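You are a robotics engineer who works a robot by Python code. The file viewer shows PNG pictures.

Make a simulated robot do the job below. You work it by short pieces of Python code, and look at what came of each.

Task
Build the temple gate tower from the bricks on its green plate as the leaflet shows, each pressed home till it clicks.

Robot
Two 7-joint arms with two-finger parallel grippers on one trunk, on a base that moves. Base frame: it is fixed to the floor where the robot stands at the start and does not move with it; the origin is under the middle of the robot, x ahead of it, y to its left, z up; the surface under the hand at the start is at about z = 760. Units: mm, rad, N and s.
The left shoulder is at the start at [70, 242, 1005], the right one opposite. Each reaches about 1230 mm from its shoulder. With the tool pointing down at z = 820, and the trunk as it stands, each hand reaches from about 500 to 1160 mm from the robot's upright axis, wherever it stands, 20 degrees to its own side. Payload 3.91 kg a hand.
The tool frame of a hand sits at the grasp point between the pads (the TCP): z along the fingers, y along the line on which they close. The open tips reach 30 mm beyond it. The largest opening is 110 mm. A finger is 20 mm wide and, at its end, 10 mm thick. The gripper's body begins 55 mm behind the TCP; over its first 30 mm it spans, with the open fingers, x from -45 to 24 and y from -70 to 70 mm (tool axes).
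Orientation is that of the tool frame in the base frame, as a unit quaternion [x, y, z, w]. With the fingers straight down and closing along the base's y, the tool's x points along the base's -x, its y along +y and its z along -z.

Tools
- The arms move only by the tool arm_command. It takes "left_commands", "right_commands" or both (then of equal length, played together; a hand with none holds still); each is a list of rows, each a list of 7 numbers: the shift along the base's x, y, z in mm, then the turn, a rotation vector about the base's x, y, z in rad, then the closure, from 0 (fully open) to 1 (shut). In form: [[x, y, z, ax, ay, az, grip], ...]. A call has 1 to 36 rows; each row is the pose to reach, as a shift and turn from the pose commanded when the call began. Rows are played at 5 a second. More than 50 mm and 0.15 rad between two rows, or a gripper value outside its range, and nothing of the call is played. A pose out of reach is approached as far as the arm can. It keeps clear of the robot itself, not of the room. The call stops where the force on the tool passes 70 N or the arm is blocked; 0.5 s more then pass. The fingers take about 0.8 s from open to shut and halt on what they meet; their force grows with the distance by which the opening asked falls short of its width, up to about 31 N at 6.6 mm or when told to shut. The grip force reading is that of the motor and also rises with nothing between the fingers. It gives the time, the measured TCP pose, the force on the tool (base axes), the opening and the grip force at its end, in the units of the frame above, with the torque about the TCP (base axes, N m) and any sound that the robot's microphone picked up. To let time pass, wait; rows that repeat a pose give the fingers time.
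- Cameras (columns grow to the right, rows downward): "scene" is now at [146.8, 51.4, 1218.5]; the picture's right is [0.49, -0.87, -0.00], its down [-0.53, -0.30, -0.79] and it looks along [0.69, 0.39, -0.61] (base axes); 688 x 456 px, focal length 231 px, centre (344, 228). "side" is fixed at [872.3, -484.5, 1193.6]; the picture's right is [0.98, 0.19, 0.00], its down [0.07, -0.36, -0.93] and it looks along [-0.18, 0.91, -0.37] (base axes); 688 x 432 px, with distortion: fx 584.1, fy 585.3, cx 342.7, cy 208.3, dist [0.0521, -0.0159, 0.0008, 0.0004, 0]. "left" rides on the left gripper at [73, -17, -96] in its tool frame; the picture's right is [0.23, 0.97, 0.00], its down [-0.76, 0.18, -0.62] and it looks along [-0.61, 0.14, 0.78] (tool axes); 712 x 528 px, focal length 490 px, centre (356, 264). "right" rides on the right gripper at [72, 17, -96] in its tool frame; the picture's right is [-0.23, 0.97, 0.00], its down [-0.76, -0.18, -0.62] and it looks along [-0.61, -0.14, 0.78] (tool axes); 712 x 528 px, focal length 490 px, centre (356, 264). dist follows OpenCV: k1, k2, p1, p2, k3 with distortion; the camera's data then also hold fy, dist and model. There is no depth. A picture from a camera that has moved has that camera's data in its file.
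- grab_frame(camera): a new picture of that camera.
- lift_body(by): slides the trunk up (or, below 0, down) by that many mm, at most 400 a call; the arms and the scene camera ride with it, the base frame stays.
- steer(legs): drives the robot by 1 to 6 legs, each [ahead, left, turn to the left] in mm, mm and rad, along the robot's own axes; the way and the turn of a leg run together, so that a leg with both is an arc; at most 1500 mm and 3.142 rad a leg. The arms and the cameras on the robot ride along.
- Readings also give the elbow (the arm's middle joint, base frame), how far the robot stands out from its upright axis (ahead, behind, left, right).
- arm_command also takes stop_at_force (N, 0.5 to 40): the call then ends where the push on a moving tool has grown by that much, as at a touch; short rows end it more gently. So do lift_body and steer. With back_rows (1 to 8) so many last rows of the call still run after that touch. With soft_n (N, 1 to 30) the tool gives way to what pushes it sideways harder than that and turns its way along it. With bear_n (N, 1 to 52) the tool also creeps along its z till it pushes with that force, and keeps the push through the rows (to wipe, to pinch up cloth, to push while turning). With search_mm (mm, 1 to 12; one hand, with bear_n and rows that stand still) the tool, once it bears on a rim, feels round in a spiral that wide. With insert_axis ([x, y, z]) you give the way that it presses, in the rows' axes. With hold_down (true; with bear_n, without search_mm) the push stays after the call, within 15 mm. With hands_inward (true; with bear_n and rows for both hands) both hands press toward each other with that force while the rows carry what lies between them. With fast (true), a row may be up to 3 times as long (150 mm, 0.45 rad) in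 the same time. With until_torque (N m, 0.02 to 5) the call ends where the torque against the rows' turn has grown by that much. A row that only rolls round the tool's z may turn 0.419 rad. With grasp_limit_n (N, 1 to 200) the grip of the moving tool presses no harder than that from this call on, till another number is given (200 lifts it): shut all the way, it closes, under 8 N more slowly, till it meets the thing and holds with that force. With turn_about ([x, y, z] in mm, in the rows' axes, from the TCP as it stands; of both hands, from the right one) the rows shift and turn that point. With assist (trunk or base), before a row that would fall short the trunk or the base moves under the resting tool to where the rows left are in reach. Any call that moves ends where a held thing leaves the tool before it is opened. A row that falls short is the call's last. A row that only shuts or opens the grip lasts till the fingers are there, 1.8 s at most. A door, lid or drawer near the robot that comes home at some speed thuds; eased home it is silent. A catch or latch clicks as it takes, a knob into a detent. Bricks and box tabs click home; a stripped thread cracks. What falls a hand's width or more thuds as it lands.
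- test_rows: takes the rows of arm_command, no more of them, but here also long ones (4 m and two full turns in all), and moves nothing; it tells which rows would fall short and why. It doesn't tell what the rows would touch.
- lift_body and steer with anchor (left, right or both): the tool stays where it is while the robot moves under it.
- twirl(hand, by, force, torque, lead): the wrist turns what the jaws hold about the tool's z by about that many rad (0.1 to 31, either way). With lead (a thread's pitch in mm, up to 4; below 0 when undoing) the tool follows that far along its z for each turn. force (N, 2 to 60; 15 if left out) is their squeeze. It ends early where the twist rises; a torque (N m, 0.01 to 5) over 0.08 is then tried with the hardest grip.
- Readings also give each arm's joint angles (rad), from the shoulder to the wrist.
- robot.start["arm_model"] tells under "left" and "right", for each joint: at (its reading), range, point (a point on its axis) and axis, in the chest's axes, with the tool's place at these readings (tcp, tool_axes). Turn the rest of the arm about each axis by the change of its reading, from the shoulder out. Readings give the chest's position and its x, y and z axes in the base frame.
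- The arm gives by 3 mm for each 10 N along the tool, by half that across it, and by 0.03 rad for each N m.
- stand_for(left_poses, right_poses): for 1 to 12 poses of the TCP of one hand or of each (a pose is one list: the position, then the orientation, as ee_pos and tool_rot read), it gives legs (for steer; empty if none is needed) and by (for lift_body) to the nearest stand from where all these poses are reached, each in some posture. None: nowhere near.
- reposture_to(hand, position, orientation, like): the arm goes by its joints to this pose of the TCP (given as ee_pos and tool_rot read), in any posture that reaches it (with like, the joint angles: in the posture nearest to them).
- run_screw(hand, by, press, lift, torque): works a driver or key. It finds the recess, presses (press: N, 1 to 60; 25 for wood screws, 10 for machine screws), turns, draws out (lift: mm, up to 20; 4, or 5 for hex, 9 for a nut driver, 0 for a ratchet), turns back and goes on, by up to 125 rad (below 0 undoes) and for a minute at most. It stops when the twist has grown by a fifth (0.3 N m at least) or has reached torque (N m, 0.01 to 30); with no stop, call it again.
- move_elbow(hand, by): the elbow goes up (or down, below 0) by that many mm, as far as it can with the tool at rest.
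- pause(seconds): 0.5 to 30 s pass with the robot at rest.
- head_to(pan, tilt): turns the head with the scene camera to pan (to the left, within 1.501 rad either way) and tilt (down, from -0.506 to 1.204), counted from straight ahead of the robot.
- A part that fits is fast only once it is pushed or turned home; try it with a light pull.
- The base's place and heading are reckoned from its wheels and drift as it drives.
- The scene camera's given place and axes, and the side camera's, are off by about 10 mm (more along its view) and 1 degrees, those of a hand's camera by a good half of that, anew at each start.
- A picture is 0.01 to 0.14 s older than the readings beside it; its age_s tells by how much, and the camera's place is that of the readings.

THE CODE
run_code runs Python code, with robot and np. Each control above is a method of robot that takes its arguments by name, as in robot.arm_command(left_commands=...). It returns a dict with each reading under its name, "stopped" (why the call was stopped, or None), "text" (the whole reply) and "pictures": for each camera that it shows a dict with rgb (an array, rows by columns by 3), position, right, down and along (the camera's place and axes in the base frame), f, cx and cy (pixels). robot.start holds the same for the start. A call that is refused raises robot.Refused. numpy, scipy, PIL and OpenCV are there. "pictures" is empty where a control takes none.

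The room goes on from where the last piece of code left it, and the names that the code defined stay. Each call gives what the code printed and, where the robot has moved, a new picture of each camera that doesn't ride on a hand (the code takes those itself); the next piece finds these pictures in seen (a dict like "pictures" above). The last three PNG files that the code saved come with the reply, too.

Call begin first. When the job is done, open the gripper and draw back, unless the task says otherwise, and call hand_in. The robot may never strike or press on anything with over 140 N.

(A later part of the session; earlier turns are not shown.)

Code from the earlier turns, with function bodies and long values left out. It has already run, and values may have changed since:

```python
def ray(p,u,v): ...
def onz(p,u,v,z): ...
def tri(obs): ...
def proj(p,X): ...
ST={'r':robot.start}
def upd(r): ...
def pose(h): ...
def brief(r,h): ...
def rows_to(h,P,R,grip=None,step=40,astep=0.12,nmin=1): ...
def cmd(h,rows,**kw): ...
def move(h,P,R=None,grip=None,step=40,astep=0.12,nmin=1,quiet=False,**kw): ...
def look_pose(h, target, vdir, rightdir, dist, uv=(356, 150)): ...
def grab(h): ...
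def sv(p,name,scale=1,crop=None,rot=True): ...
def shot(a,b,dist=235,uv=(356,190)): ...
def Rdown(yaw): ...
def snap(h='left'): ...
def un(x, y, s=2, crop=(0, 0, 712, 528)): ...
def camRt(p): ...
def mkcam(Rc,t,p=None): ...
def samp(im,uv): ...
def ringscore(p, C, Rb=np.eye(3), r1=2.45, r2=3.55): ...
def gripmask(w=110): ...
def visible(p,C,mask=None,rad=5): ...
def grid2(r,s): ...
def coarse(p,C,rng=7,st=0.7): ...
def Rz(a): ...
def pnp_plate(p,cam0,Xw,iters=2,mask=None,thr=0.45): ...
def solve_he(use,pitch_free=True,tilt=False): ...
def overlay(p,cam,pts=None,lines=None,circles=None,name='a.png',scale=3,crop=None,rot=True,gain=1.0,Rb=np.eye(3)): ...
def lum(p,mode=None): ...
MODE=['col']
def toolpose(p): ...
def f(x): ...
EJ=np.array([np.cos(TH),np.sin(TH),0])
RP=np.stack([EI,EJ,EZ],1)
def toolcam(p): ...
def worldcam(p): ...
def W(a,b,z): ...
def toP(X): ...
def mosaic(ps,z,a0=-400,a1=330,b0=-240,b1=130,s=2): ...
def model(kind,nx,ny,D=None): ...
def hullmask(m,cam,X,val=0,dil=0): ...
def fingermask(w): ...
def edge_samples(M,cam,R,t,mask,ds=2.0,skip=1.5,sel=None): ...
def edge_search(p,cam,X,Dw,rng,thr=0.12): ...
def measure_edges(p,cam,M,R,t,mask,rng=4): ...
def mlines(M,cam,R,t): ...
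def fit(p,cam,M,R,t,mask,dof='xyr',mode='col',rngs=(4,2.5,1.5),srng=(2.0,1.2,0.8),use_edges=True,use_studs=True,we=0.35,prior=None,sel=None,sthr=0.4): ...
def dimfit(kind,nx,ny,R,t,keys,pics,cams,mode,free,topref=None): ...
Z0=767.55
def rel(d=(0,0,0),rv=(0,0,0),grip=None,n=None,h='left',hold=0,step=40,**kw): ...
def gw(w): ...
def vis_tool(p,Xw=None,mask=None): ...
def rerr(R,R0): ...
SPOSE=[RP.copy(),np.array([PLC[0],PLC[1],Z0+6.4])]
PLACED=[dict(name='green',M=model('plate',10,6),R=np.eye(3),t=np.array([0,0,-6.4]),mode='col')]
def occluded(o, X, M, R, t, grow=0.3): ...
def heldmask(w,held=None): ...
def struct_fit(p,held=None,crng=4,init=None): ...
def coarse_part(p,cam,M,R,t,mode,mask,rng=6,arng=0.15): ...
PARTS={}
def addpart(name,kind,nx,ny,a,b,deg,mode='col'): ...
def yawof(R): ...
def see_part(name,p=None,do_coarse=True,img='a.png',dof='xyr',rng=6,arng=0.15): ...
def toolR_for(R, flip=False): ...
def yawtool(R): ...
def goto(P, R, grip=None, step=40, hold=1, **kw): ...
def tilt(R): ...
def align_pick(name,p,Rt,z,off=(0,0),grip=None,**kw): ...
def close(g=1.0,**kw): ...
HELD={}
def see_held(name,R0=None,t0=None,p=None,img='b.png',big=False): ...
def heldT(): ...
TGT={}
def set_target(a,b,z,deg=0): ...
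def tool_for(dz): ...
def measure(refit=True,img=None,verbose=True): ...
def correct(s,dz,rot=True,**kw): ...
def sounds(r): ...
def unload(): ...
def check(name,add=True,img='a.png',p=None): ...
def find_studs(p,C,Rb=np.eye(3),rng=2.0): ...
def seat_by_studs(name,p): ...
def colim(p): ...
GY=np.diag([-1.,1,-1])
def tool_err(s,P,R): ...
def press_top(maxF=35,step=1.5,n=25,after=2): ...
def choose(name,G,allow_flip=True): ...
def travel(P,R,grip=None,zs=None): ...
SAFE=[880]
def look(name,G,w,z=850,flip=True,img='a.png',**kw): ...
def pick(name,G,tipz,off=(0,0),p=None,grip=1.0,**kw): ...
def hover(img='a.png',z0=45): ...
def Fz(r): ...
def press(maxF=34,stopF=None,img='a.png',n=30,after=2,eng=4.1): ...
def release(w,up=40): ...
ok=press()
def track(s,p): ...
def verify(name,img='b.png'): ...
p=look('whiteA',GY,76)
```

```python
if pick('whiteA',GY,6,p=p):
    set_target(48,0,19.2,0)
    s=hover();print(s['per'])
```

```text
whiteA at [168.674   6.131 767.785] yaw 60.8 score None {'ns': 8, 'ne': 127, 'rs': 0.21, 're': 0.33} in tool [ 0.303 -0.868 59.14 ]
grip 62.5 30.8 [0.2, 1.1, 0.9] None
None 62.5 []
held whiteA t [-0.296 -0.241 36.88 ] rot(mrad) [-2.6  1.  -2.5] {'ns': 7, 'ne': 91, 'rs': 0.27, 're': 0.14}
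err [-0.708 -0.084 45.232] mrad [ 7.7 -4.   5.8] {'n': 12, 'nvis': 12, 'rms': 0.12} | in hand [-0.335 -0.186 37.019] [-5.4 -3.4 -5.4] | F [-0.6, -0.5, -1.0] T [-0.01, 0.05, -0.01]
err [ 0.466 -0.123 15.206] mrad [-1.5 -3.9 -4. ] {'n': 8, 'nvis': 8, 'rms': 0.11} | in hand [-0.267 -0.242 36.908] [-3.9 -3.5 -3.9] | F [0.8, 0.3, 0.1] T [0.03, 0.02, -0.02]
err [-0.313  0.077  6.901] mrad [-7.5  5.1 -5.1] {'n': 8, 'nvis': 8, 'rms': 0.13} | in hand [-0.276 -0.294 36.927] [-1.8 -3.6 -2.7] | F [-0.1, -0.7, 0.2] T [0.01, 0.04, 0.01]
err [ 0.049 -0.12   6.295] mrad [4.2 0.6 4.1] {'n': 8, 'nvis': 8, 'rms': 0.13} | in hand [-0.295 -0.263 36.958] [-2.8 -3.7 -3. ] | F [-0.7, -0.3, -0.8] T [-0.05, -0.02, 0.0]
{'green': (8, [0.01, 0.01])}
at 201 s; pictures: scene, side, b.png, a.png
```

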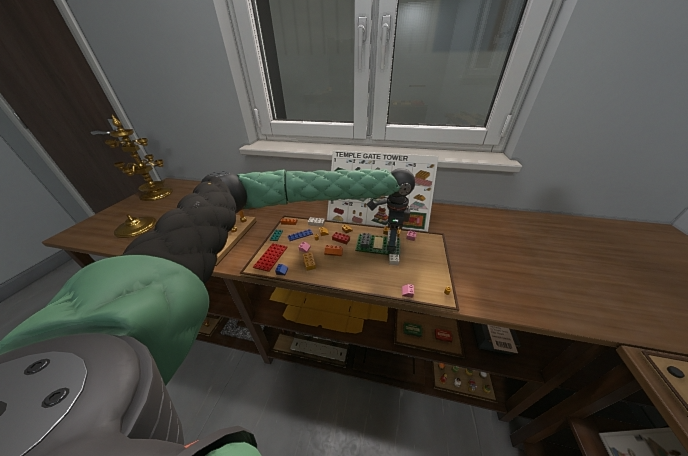

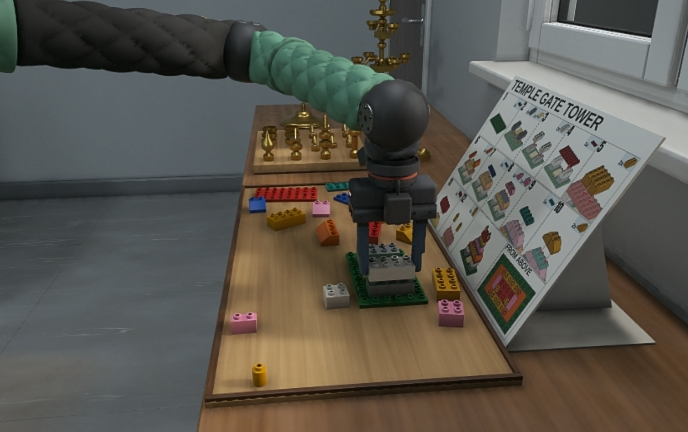

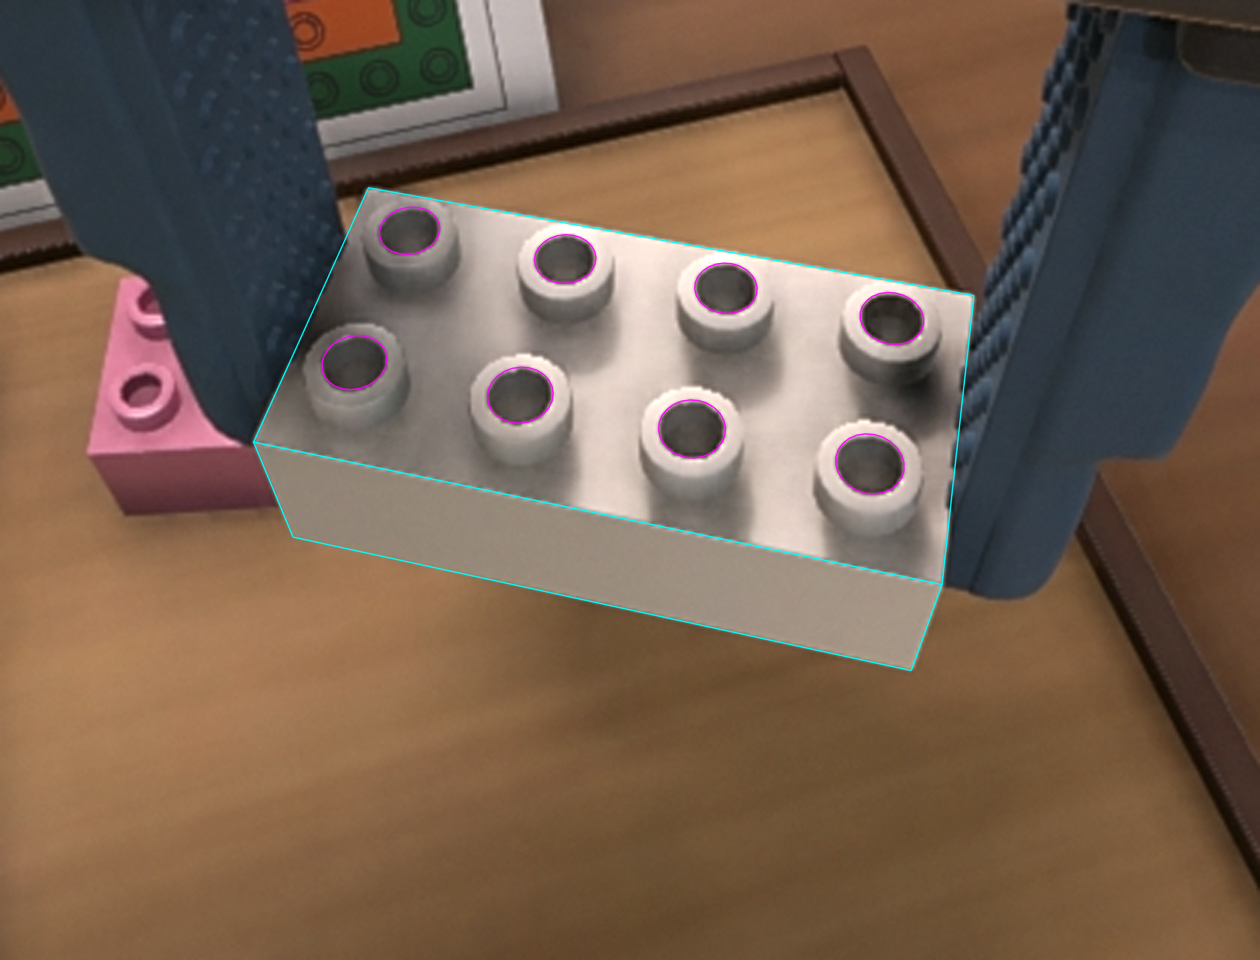

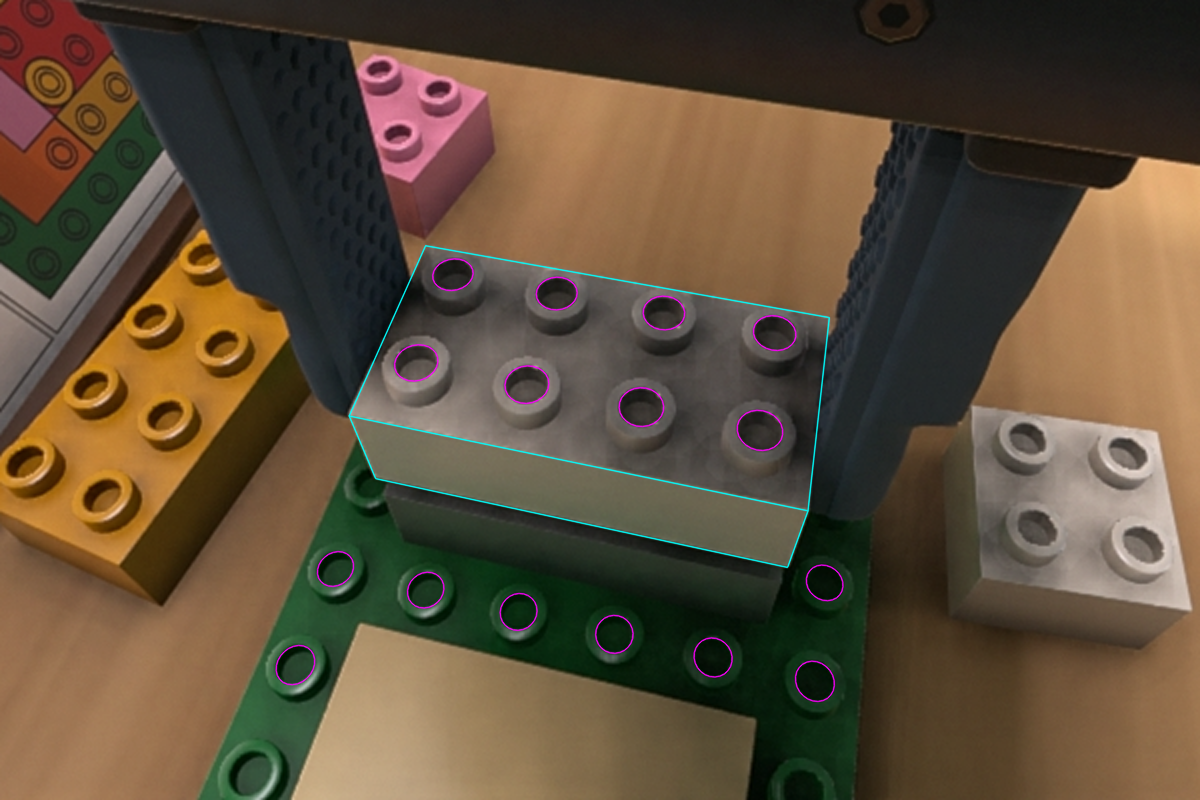

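```python
ok=press(img=None)
if ok:
    release(76);verify('whiteA')
    SAFE[0]=890
    p=look('whiteB',GY,76,z=860)
```

```text
0 [] e [0.19 0.4  4.78] [ 4. -0.  4.] F [0.32, -0.03, 0.08] hand z 37.0 8
1 [] e [ 0.31 -0.06  3.78] [5. 0. 5.] F [-0.01, 0.17, 0.53] hand z 37.0 8
2 [] e [0.39 0.01 3.55] [4. 1. 1.] F [0.74, 0.33, 0.33] hand z 37.0 8
3 [] e [0.42 0.   3.31] [4. 0. 1.] F [-0.65, -0.07, 2.8] hand z 37.0 8
4 [] e [0.45 0.06 3.13] [3. 1. 1.] F [-1.63, 0.13, 5.24] hand z 37.0 8
5 [] e [0.43 0.03 3.06] [ 7. -1.  1.] F [1.39, -0.62, 7.05] hand z 37.0 8
6 [] e [0.44 0.04 2.94] [6. 1. 1.] F [-0.12, 1.48, 10.63] hand z 37.0 8
7 [] e [ 0.39 -0.01  2.9 ] [ 7. -2.  0.] F [0.45, 0.45, 13.46] hand z 36.9 8
8 [] e [0.41 0.   2.69] [ 7. -3.  1.] F [0.14, 0.28, 16.83] hand z 37.0 8
9 ['heard: click'] e [ 0.39  0.06 -0.13] [ 6. -0.  2.] F [-0.33, 0.32, 16.28] hand z 37.0 8
10 [] e [ 0.41  0.08 -0.16] [ 6. -3.  2.] F [-0.27, -0.02, 19.99] hand z 36.9 8
11 [] e [ 0.44  0.05 -0.19] [ 2. -5.  1.] F [-3.13, 0.38, 24.83] hand z 36.9 8
unloaded [1.6, 0.2, 2.7] []
released []
seat whiteA [0.12  0.051 0.362] [ 3.9 -9.9  0.3] {'ns': 8, 'ne': 127, 'rs': 0.15, 're': 0.13} {'n': 18, 'nvis': 18, 'rms': 0.12} {'green': (10, [-0.02, 0.03]), 'whiteA': (8, [0.01, -0.05])}
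plate now at [ -0.064  -3.104 774.197] yaw 1.4
whiteA height over seat by studs 0.3 +- 0.11 8 {'n': 18, 'nvis': 18, 'rms': 0.12}
whiteB yaw from RA 1.57
whiteB at [-268.337   84.984  767.55 ] yaw 91.26 score 0.83 {'ns': 8, 'ne': 130, 'rs': 0.18, 're': 0.22} in tool [-1.531  0.079 92.951]
at 219 s; pictures: scene, side, b.png, a.png
```

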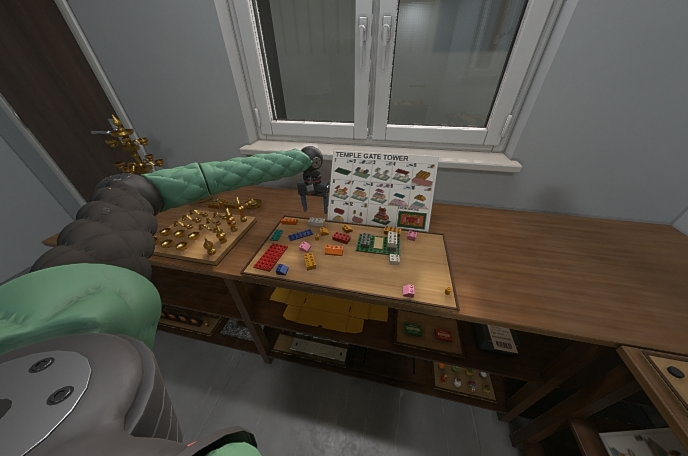

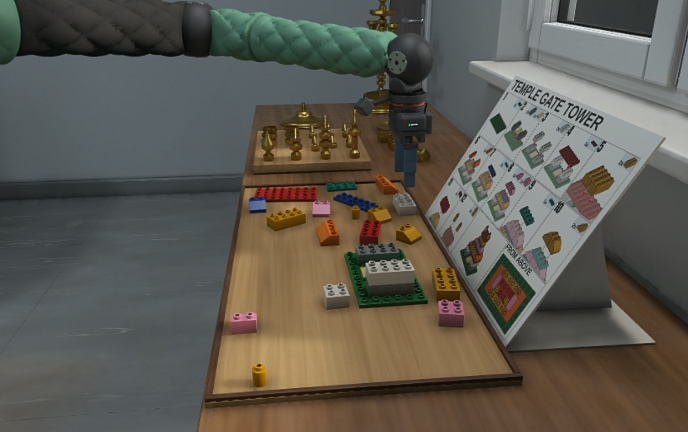

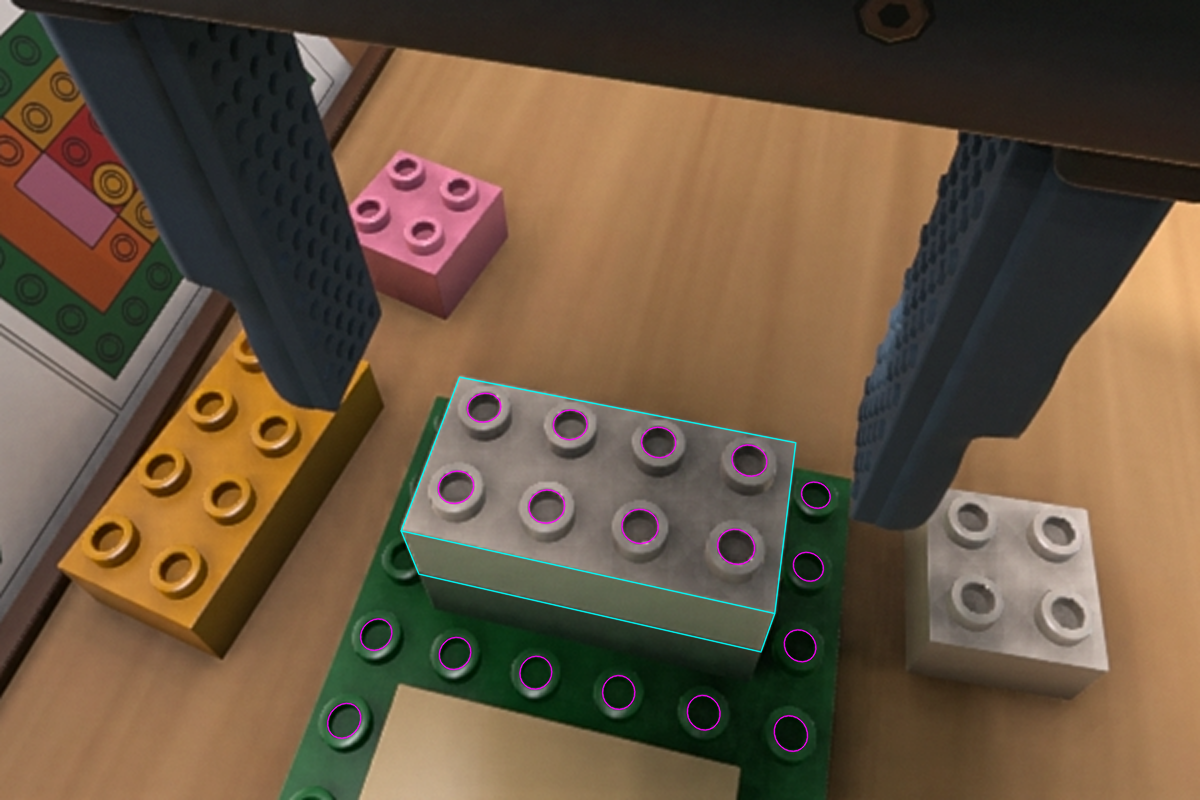

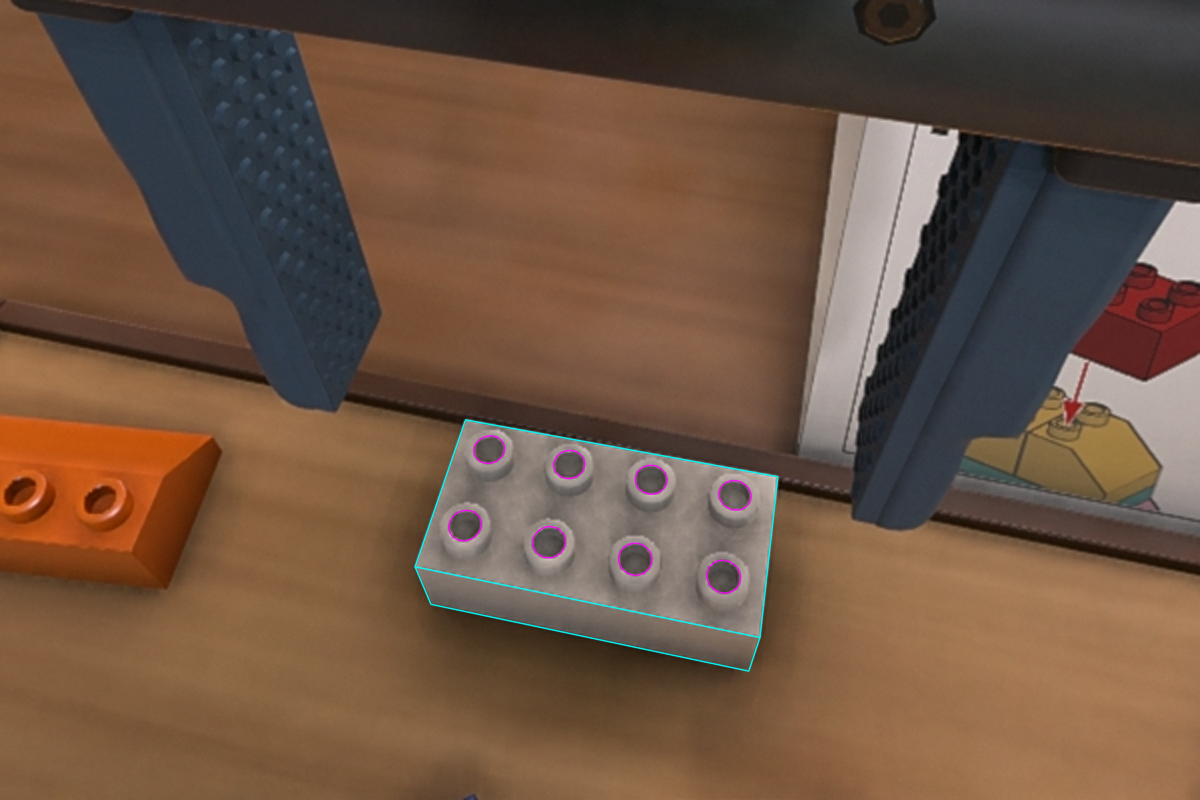

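```python
if pick('whiteB',GY,6,p=p):
    set_target(-48,0,19.2,180)
    s=hover(img=None)
    ok=press()
    if ok: release(76);verify('whiteB')
```

```text
whiteB at [-269.317   85.352  767.727] yaw 91.15 score None {'ns': 8, 'ne': 128, 'rs': 0.26, 're': 0.34} in tool [-0.317 -0.301 60.472]
grip 62.6 31.5 [0.2, 0.3, 2.0] None
None 62.6 []
held whiteB t [ 0.286 -0.282 35.444] rot(mrad) [-9.1 -9.4  3.7] {'ns': 7, 'ne': 94, 'rs': 0.36, 're': 0.24}
err [-0.095 -1.289 46.095] mrad [-1.   9.3 -1. ] {'n': 12, 'nvis': 12, 'rms': 0.13} | in hand [ 0.287 -0.329 35.396] [ -9.1 -16.3   3.1] | F [0.1, 0.5, -0.4] T [0.02, -0.01, -0.02]
err [-0.734 -0.538 15.051] mrad [-0.6  3.5 -1.2] {'n': 8, 'nvis': 8, 'rms': 0.14} | in hand [ 0.298 -0.29  35.476] [ -9.3 -13.8   3.6] | F [0.1, 0.0, -1.0] T [0.02, 0.0, -0.02]
err [0.521 0.503 6.425] mrad [-2.3  3.1 -1. ] {'n': 8, 'nvis': 8, 'rms': 0.17} | in hand [ 0.302 -0.286 35.465] [ -9.6 -14.    3.4] | F [0.1, -0.3, -0.3] T [-0.02, 0.02, 0.02]
err [-0.667 -0.499  6.12 ] mrad [-0.8  3.2 -0.8] {'n': 8, 'nvis': 8, 'rms': 0.11} | in hand [ 0.298 -0.289 35.46 ] [ -9.6 -14.4   3.6] | F [0.4, 0.1, 0.0] T [-0.02, -0.03, -0.01]
err [0.02  0.226 5.666] mrad [-0.6  3.2 -0.2] {'n': 8, 'nvis': 8, 'rms': 0.15} | in hand [ 0.3   -0.297 35.449] [ -9.2 -14.5   3.4] | F [-0.8, -0.5, -0.3] T [0.01, 0.0, 0.03]
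0 [] e [-0.09 -0.23  4.17] [-1.  3. -0.] F [0.25, -0.09, -0.02] hand z 35.5 8
1 [] e [-0.49  0.39  3.83] [-1.  3. -1.] F [0.04, 0.22, 0.07] hand z 35.5 8
2 [] e [-0.47 -0.07  3.27] [-0.  4.  1.] F [0.2, 0.28, 2.13] hand z 35.5 8
3 [] e [-0.47 -0.06  3.26] [-2.  3.  2.] F [-1.25, -0.74, 2.78] hand z 35.5 8
4 [] e [-0.49 -0.06  3.14] [1. 5. 2.] F [0.51, 0.68, 5.85] hand z 35.4 8
5 [] e [-0.49 -0.07  3.04] [0. 5. 2.] F [1.36, 1.33, 7.35] hand z 35.4 8
6 [] e [-0.5  -0.07  2.85] [0. 4. 2.] F [-0.01, 0.97, 11.2] hand z 35.4 8
7 [] e [-0.48 -0.06  2.75] [1. 5. 2.] F [-0.48, 1.48, 15.82] hand z 35.4 8
8 [] e [-0.47 -0.04  2.57] [1. 4. 2.] F [-1.67, 2.04, 20.6] hand z 35.4 8
9 ['heard: click'] e [-0.48 -0.07 -0.01] [4. 4. 4.] F [-1.91, 2.59, 18.99] hand z 35.4 9
10 [] e [-0.5  -0.06 -0.07] [2. 4. 4.] F [-2.05, 2.14, 22.17] hand z 35.4 9
11 [] e [-0.5  -0.01 -0.16] [-2.  4.  4.] F [-2.72, 2.34, 26.52] hand z 35.4 9
unloaded [0.5, -0.4, 4.0] []
released []
Traceback (most recent call last):
  File "code34", line 6, in verify
    p=snap();s=check(name,p=p,img=img);track(s,p)
               ~~~~~^^^^^^^^^^^^^^^^^^
  File "code24", line 19, in check
    s=struct_fit(p)
  File "code19", line 56, in struct_fit
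    o=least_squares(f,np.zeros(6),loss='soft_l1',f_scale=0.2)
  File "code19", line 55, in f
    return np.r_[(proj(mkcam(R,tc+x[3:]),X[idx])-uv).ravel(),Rot.from_matrix(R@R0.T).as_rotvec()[:2]*0.15/0.002]
                                         ~^^^^^
IndexError: arrays used as indices must be of integer (or boolean) type
at 245 s; pictures: scene, side, b.png, a.png
```

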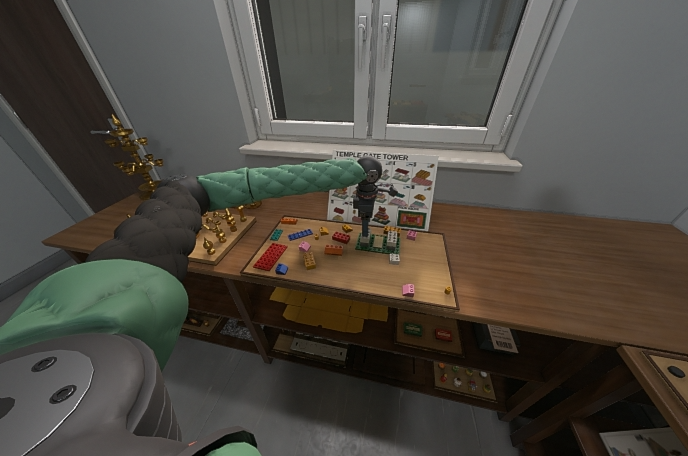

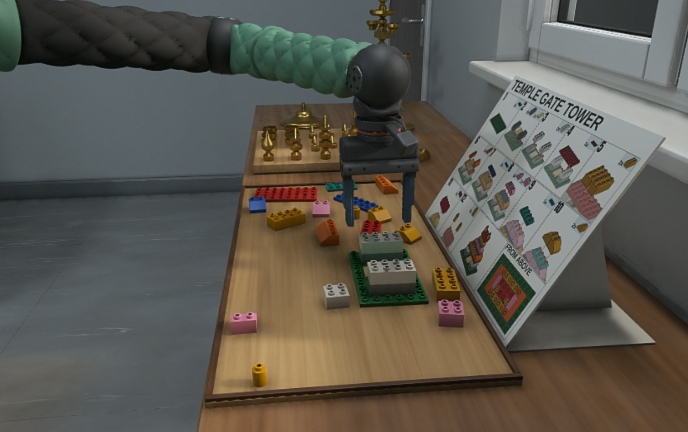

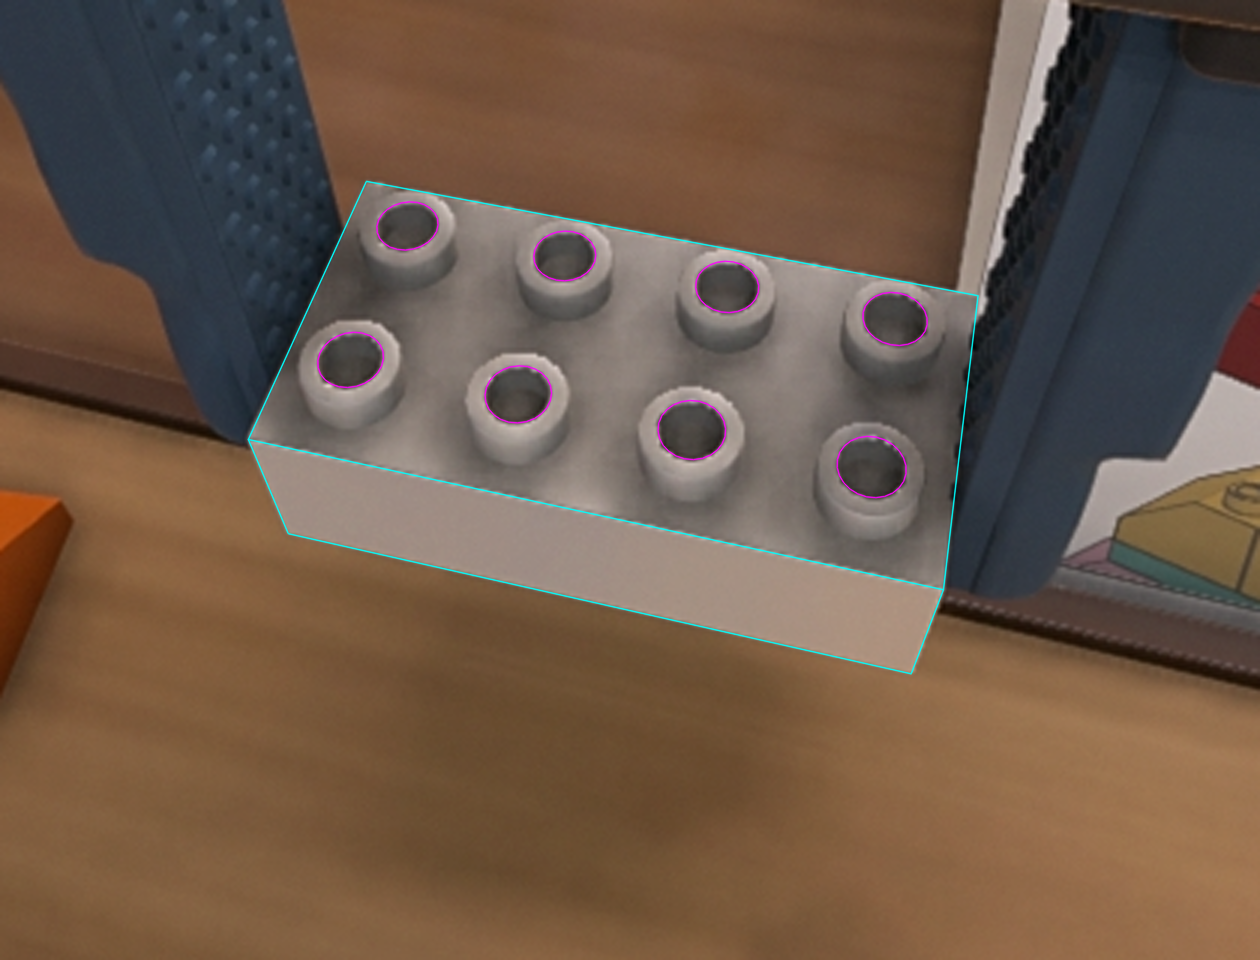

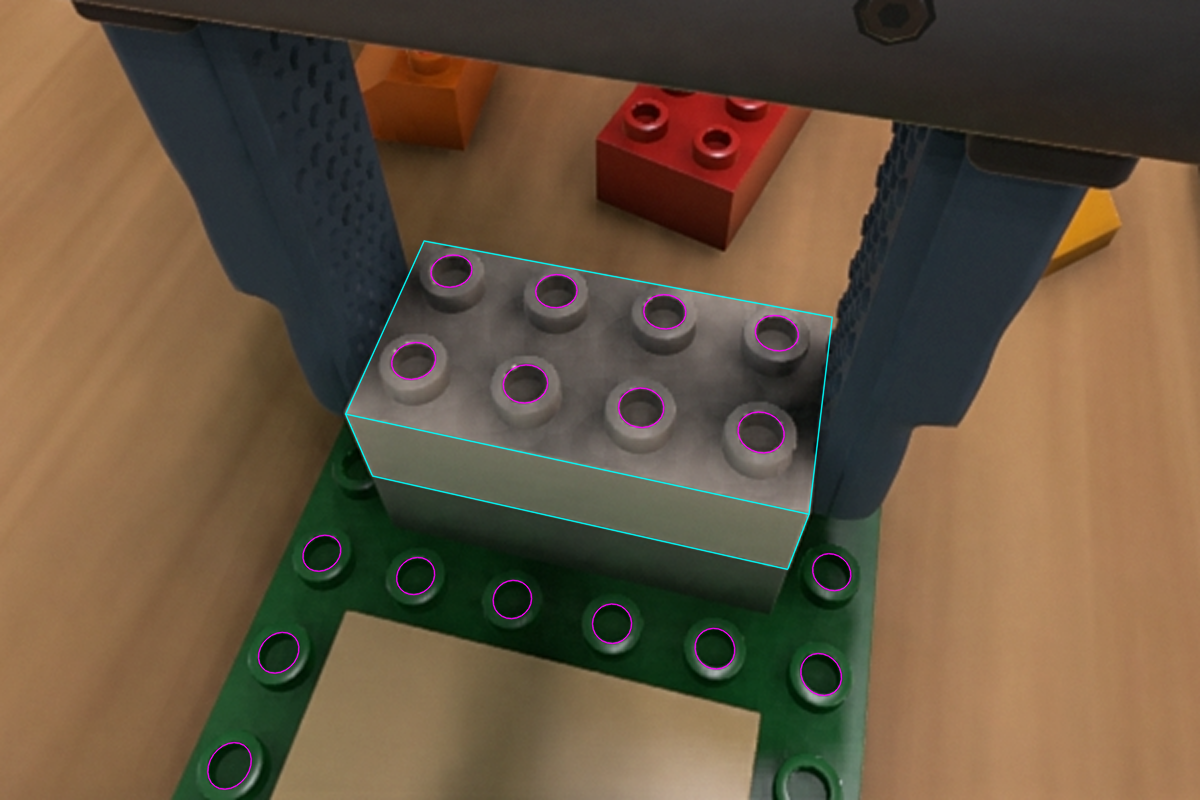

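```python
def relocate(p=None,rng=12,arng=0.12):
    p=p or snap();cw=worldcam(p);lum(p,'col');lum(p,'gray');cw=mkcam(*camRt(cw),p);Rs,ts=SPOSE
    X=np.concatenate([q['M']['studs']@q['R'].T+q['t'] for q in PLACED]);md=np.concatenate([[q['mode']]*len(q['M']['studs']) for q in PLACED])
    cs=mkcam(Rs.T@camRt(cw)[0],Rs.T@(cw['position']-ts),p)
    v=visible(cs,X,fingermask(p['w']),5)
    for q in PLACED[1:]: v&=~occluded(cs['position'],X,q['M'],q['R'],q['t'])
    G=grid2(rng,1.0);best=(-1e9,)
    for a in np.arange(-arng,arng+1e-6,0.02):
        Xw=X@(Rs@Rz(a)).T+ts;s=np.zeros(len(G))
        for m in('col','gray'):
            MODE[0]=m;u=v&(md==m)
            if u.any(): s+=ringscore(cw,(G[:,None,:]+Xw[u][None]).reshape(-1,3)).reshape(len(G),-1).sum(1)
        if s.max()>best[0]: best=(s.max(),a,G[s.argmax()])
    SPOSE[0]=Rs@Rz(best[1]);SPOSE[1]=ts+best[2]
    print('relocate',round(best[0]/v.sum(),2),round(best[1],3),best[2]@RP)
    return p
def verify(name,img='b.png'):
    q=PARTS[name];PLACED[:]=[e for e in PLACED if e['name']!=name]+[dict(name=name,M=q['M'],R=TGT['R'].copy(),t=TGT['t'].copy(),mode=q['mode'])]
    p=relocate();s=check(name,p=p,img=img);track(s,p)
    if len(PARTS[name]['M']['studs']): seat_by_studs(name,p)
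    return s
s=verify('whiteB')
```

```text
relocate 0.76 -0.04 [-0.443  5.367  0.   ]
seat whiteB [-0.211 -0.059  0.19 ] [-3.5  9.5  3.5] {'ns': 8, 'ne': 129, 'rs': 0.16, 're': 0.17} {'n': 17, 'nvis': 17, 'rms': 0.14} {'green': (9, [0.01, 0.06]), 'whiteB': (8, [-0.01, -0.04])}
plate now at [ -0.971   2.028 774.1  ] yaw -0.82
whiteB height over seat by studs 0.28 +- 0.12 8 {'n': 17, 'nvis': 17, 'rms': 0.14}
at 245 s; pictures: b.png
```

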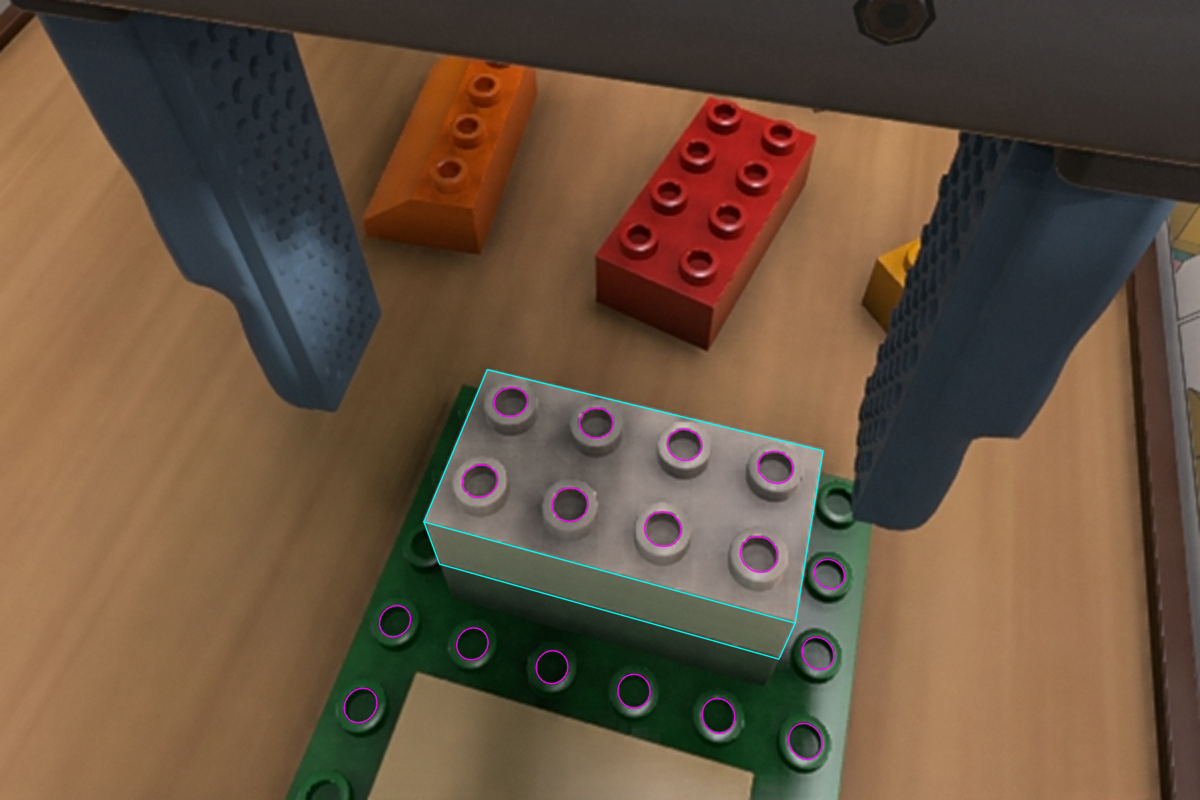

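```python
def release(w,up=40):
    unload();w0=ST['r']['left_grip_width']+1.0
    ws=[w0-6.5,w0-3.2,w0-3.2,w0+0.1,w0+0.1,w0+3.4,w0+3.4]
    while ws[-1]+3.2<w-3: ws.append(ws[-1]+3.2)
    ws+=[max(w,ws[-1]+3.1)]*2
    r=cmd('left',[[0,0,0,0,0,0,gw(x)] for x in ws]);a=sounds(r)
    r=rel((0,0,12),step=6);a+=sounds(r);r=rel((0,0,up-12),step=20,hold=2);print('released',a+sounds(r))
addpart('redP','plate',8,4,-358,-148,86)
p=look('redP',GY,80,z=870,rng=10)
```

```text
redP yaw from RA 1.5
redP at [-366.723 -141.098  767.55 ] yaw 85.28 score 0.78 {'ns': 28, 'ne': 124, 'rs': 0.14, 're': 0.06} in tool [ -4.574   9.86  101.987]
at 251 s; pictures: scene, side, a.png
```

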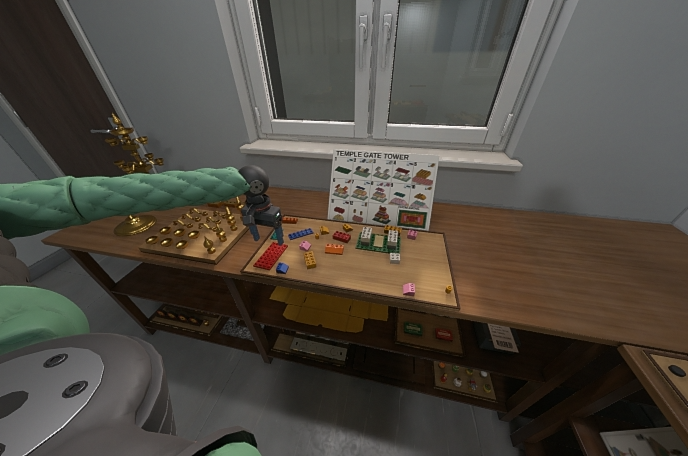

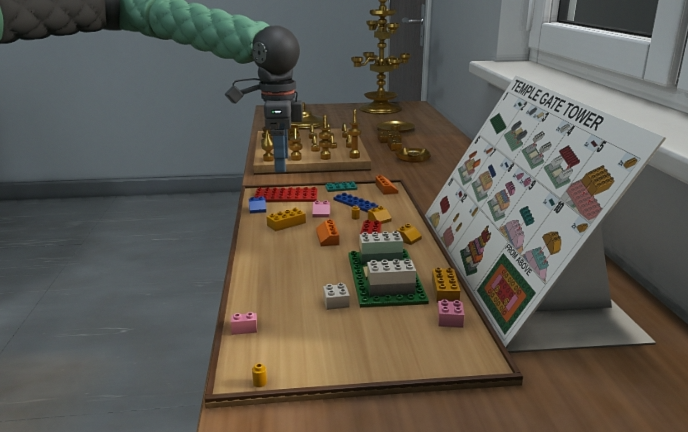

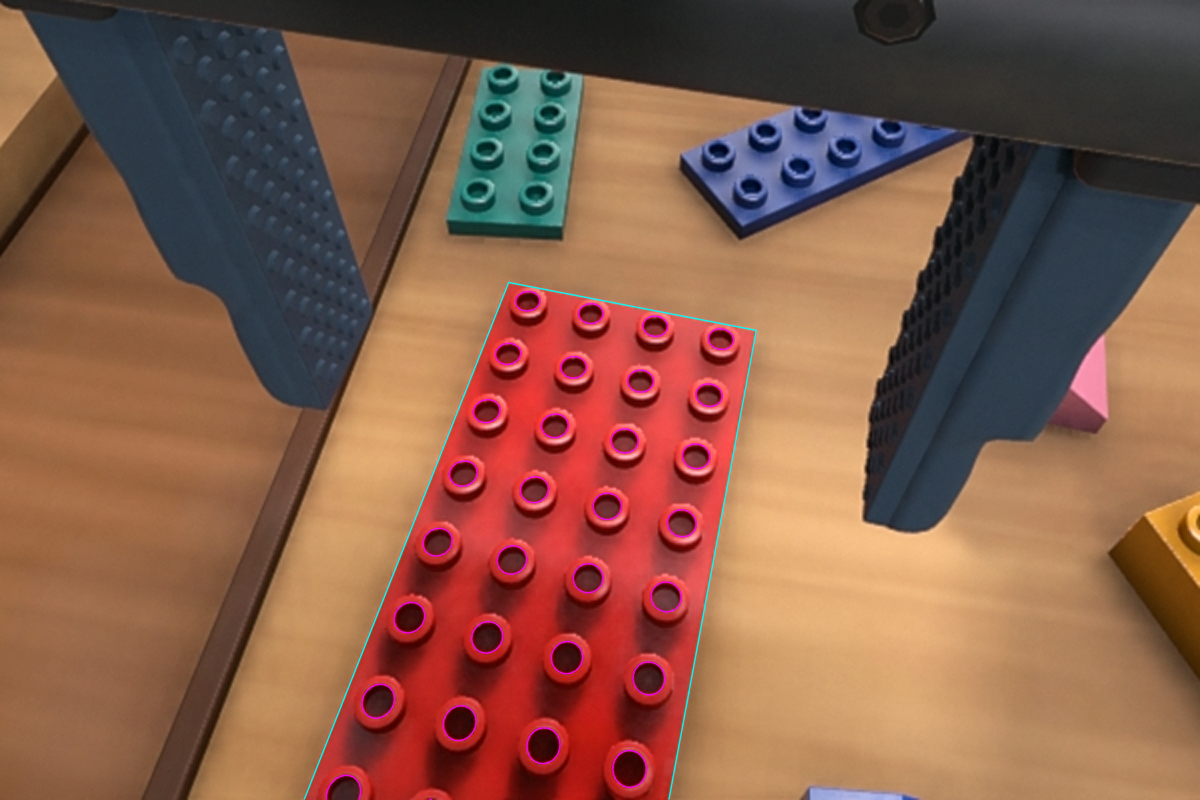

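```python
q=PARTS['redP'];align_pick('redP',p,q['R']@GY,835,grip=gw(76));p=see_part('redP',img=None)
print(ST['r']['left_elbow'],ST['r']['left_joint angles'])
pick('redP',GY,1.0,p=p)
```

```text
redP at [-365.124 -140.932  767.55 ] yaw 85.25 score 0.78 {'ns': 28, 'ne': 124, 'rs': 0.37, 're': 0.32} in tool [-0.175 -1.424 66.876]
[91.6, 782.0, 1126.4] [1.218, 1.602, -1.428, 2.082, 1.475, -1.388, 0.71]
redP at [-367.52  -141.361  768.012] yaw 85.28 score None {'ns': 28, 'ne': 125, 'rs': 0.07, 're': 0.08} in tool [-0.161  0.347 47.208]
grip 62.7 30.6 [-0.6, 0.0, 0.7] None
None 62.7 []
held redP t [-0.474 -0.319 30.695] rot(mrad) [-4.6  2.9 -3. ] {'ns': 29, 'ne': 101, 'rs': 0.07, 're': 0.11}
at 257 s; pictures: scene, side, b.png
```

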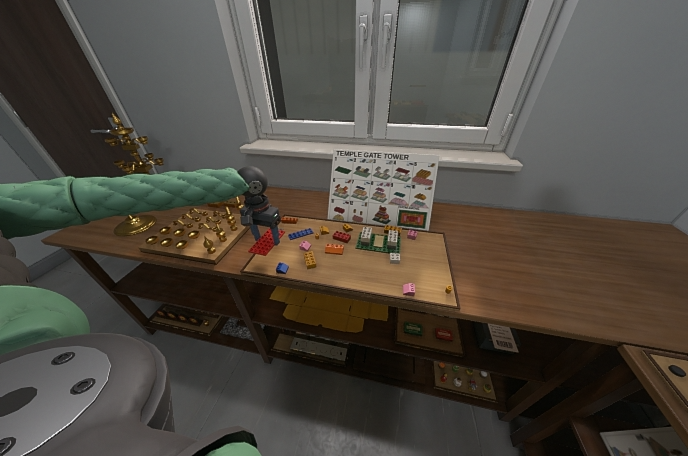

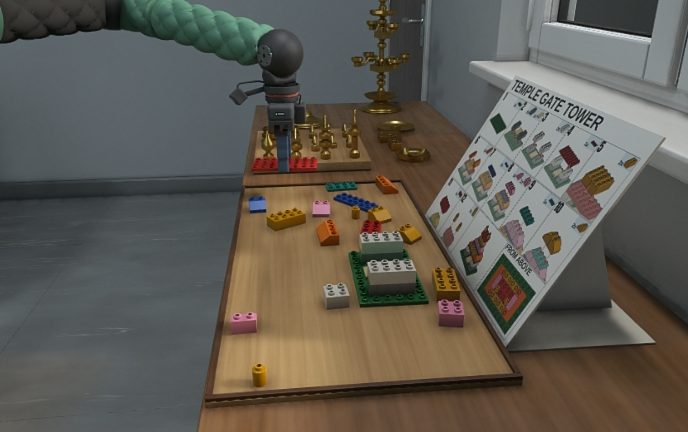

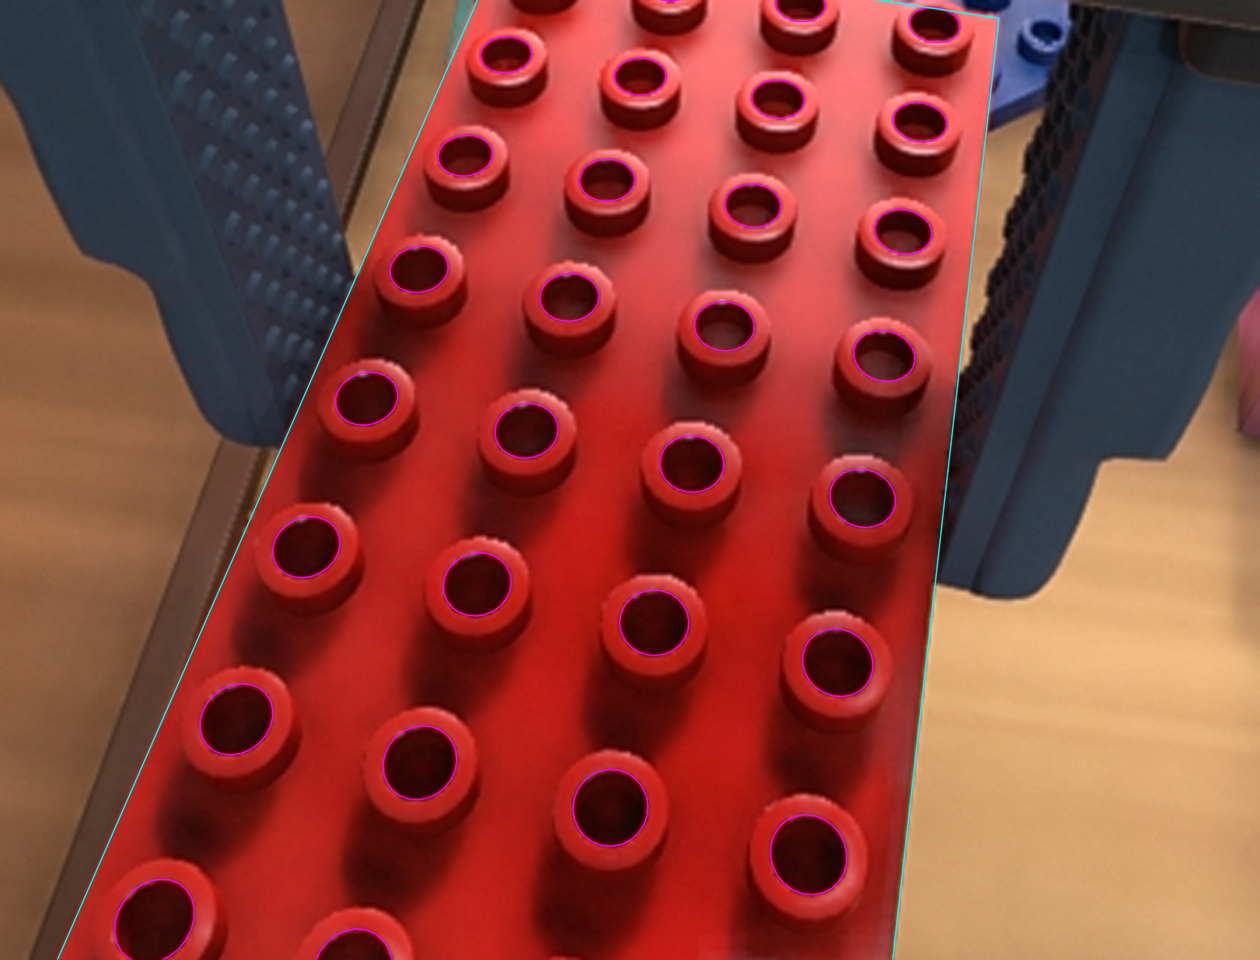

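```python
set_target(0,0,38.4,0)
P,R=tool_for(25);travel(P+EJ*45,R);s1=measure(img='a.png');print(s1['per'])
r=rel(-EJ*45,hold=2);p=snap();sv(p,'b.png',2)
```

```text
err [-2.394 44.553 27.045] mrad [-3.3  2.9  3.3] {'n': 4, 'nvis': 4, 'rms': 0.05} | in hand [-0.37  -0.231 30.657] [-7.4  1.6 -3.4] | F [0.8, 0.0, 0.2] T [-0.02, -0.01, -0.01]
{'green': (4, [0.0, 0.0])}
at 264 s; pictures: scene, side, a.png, b.png
```

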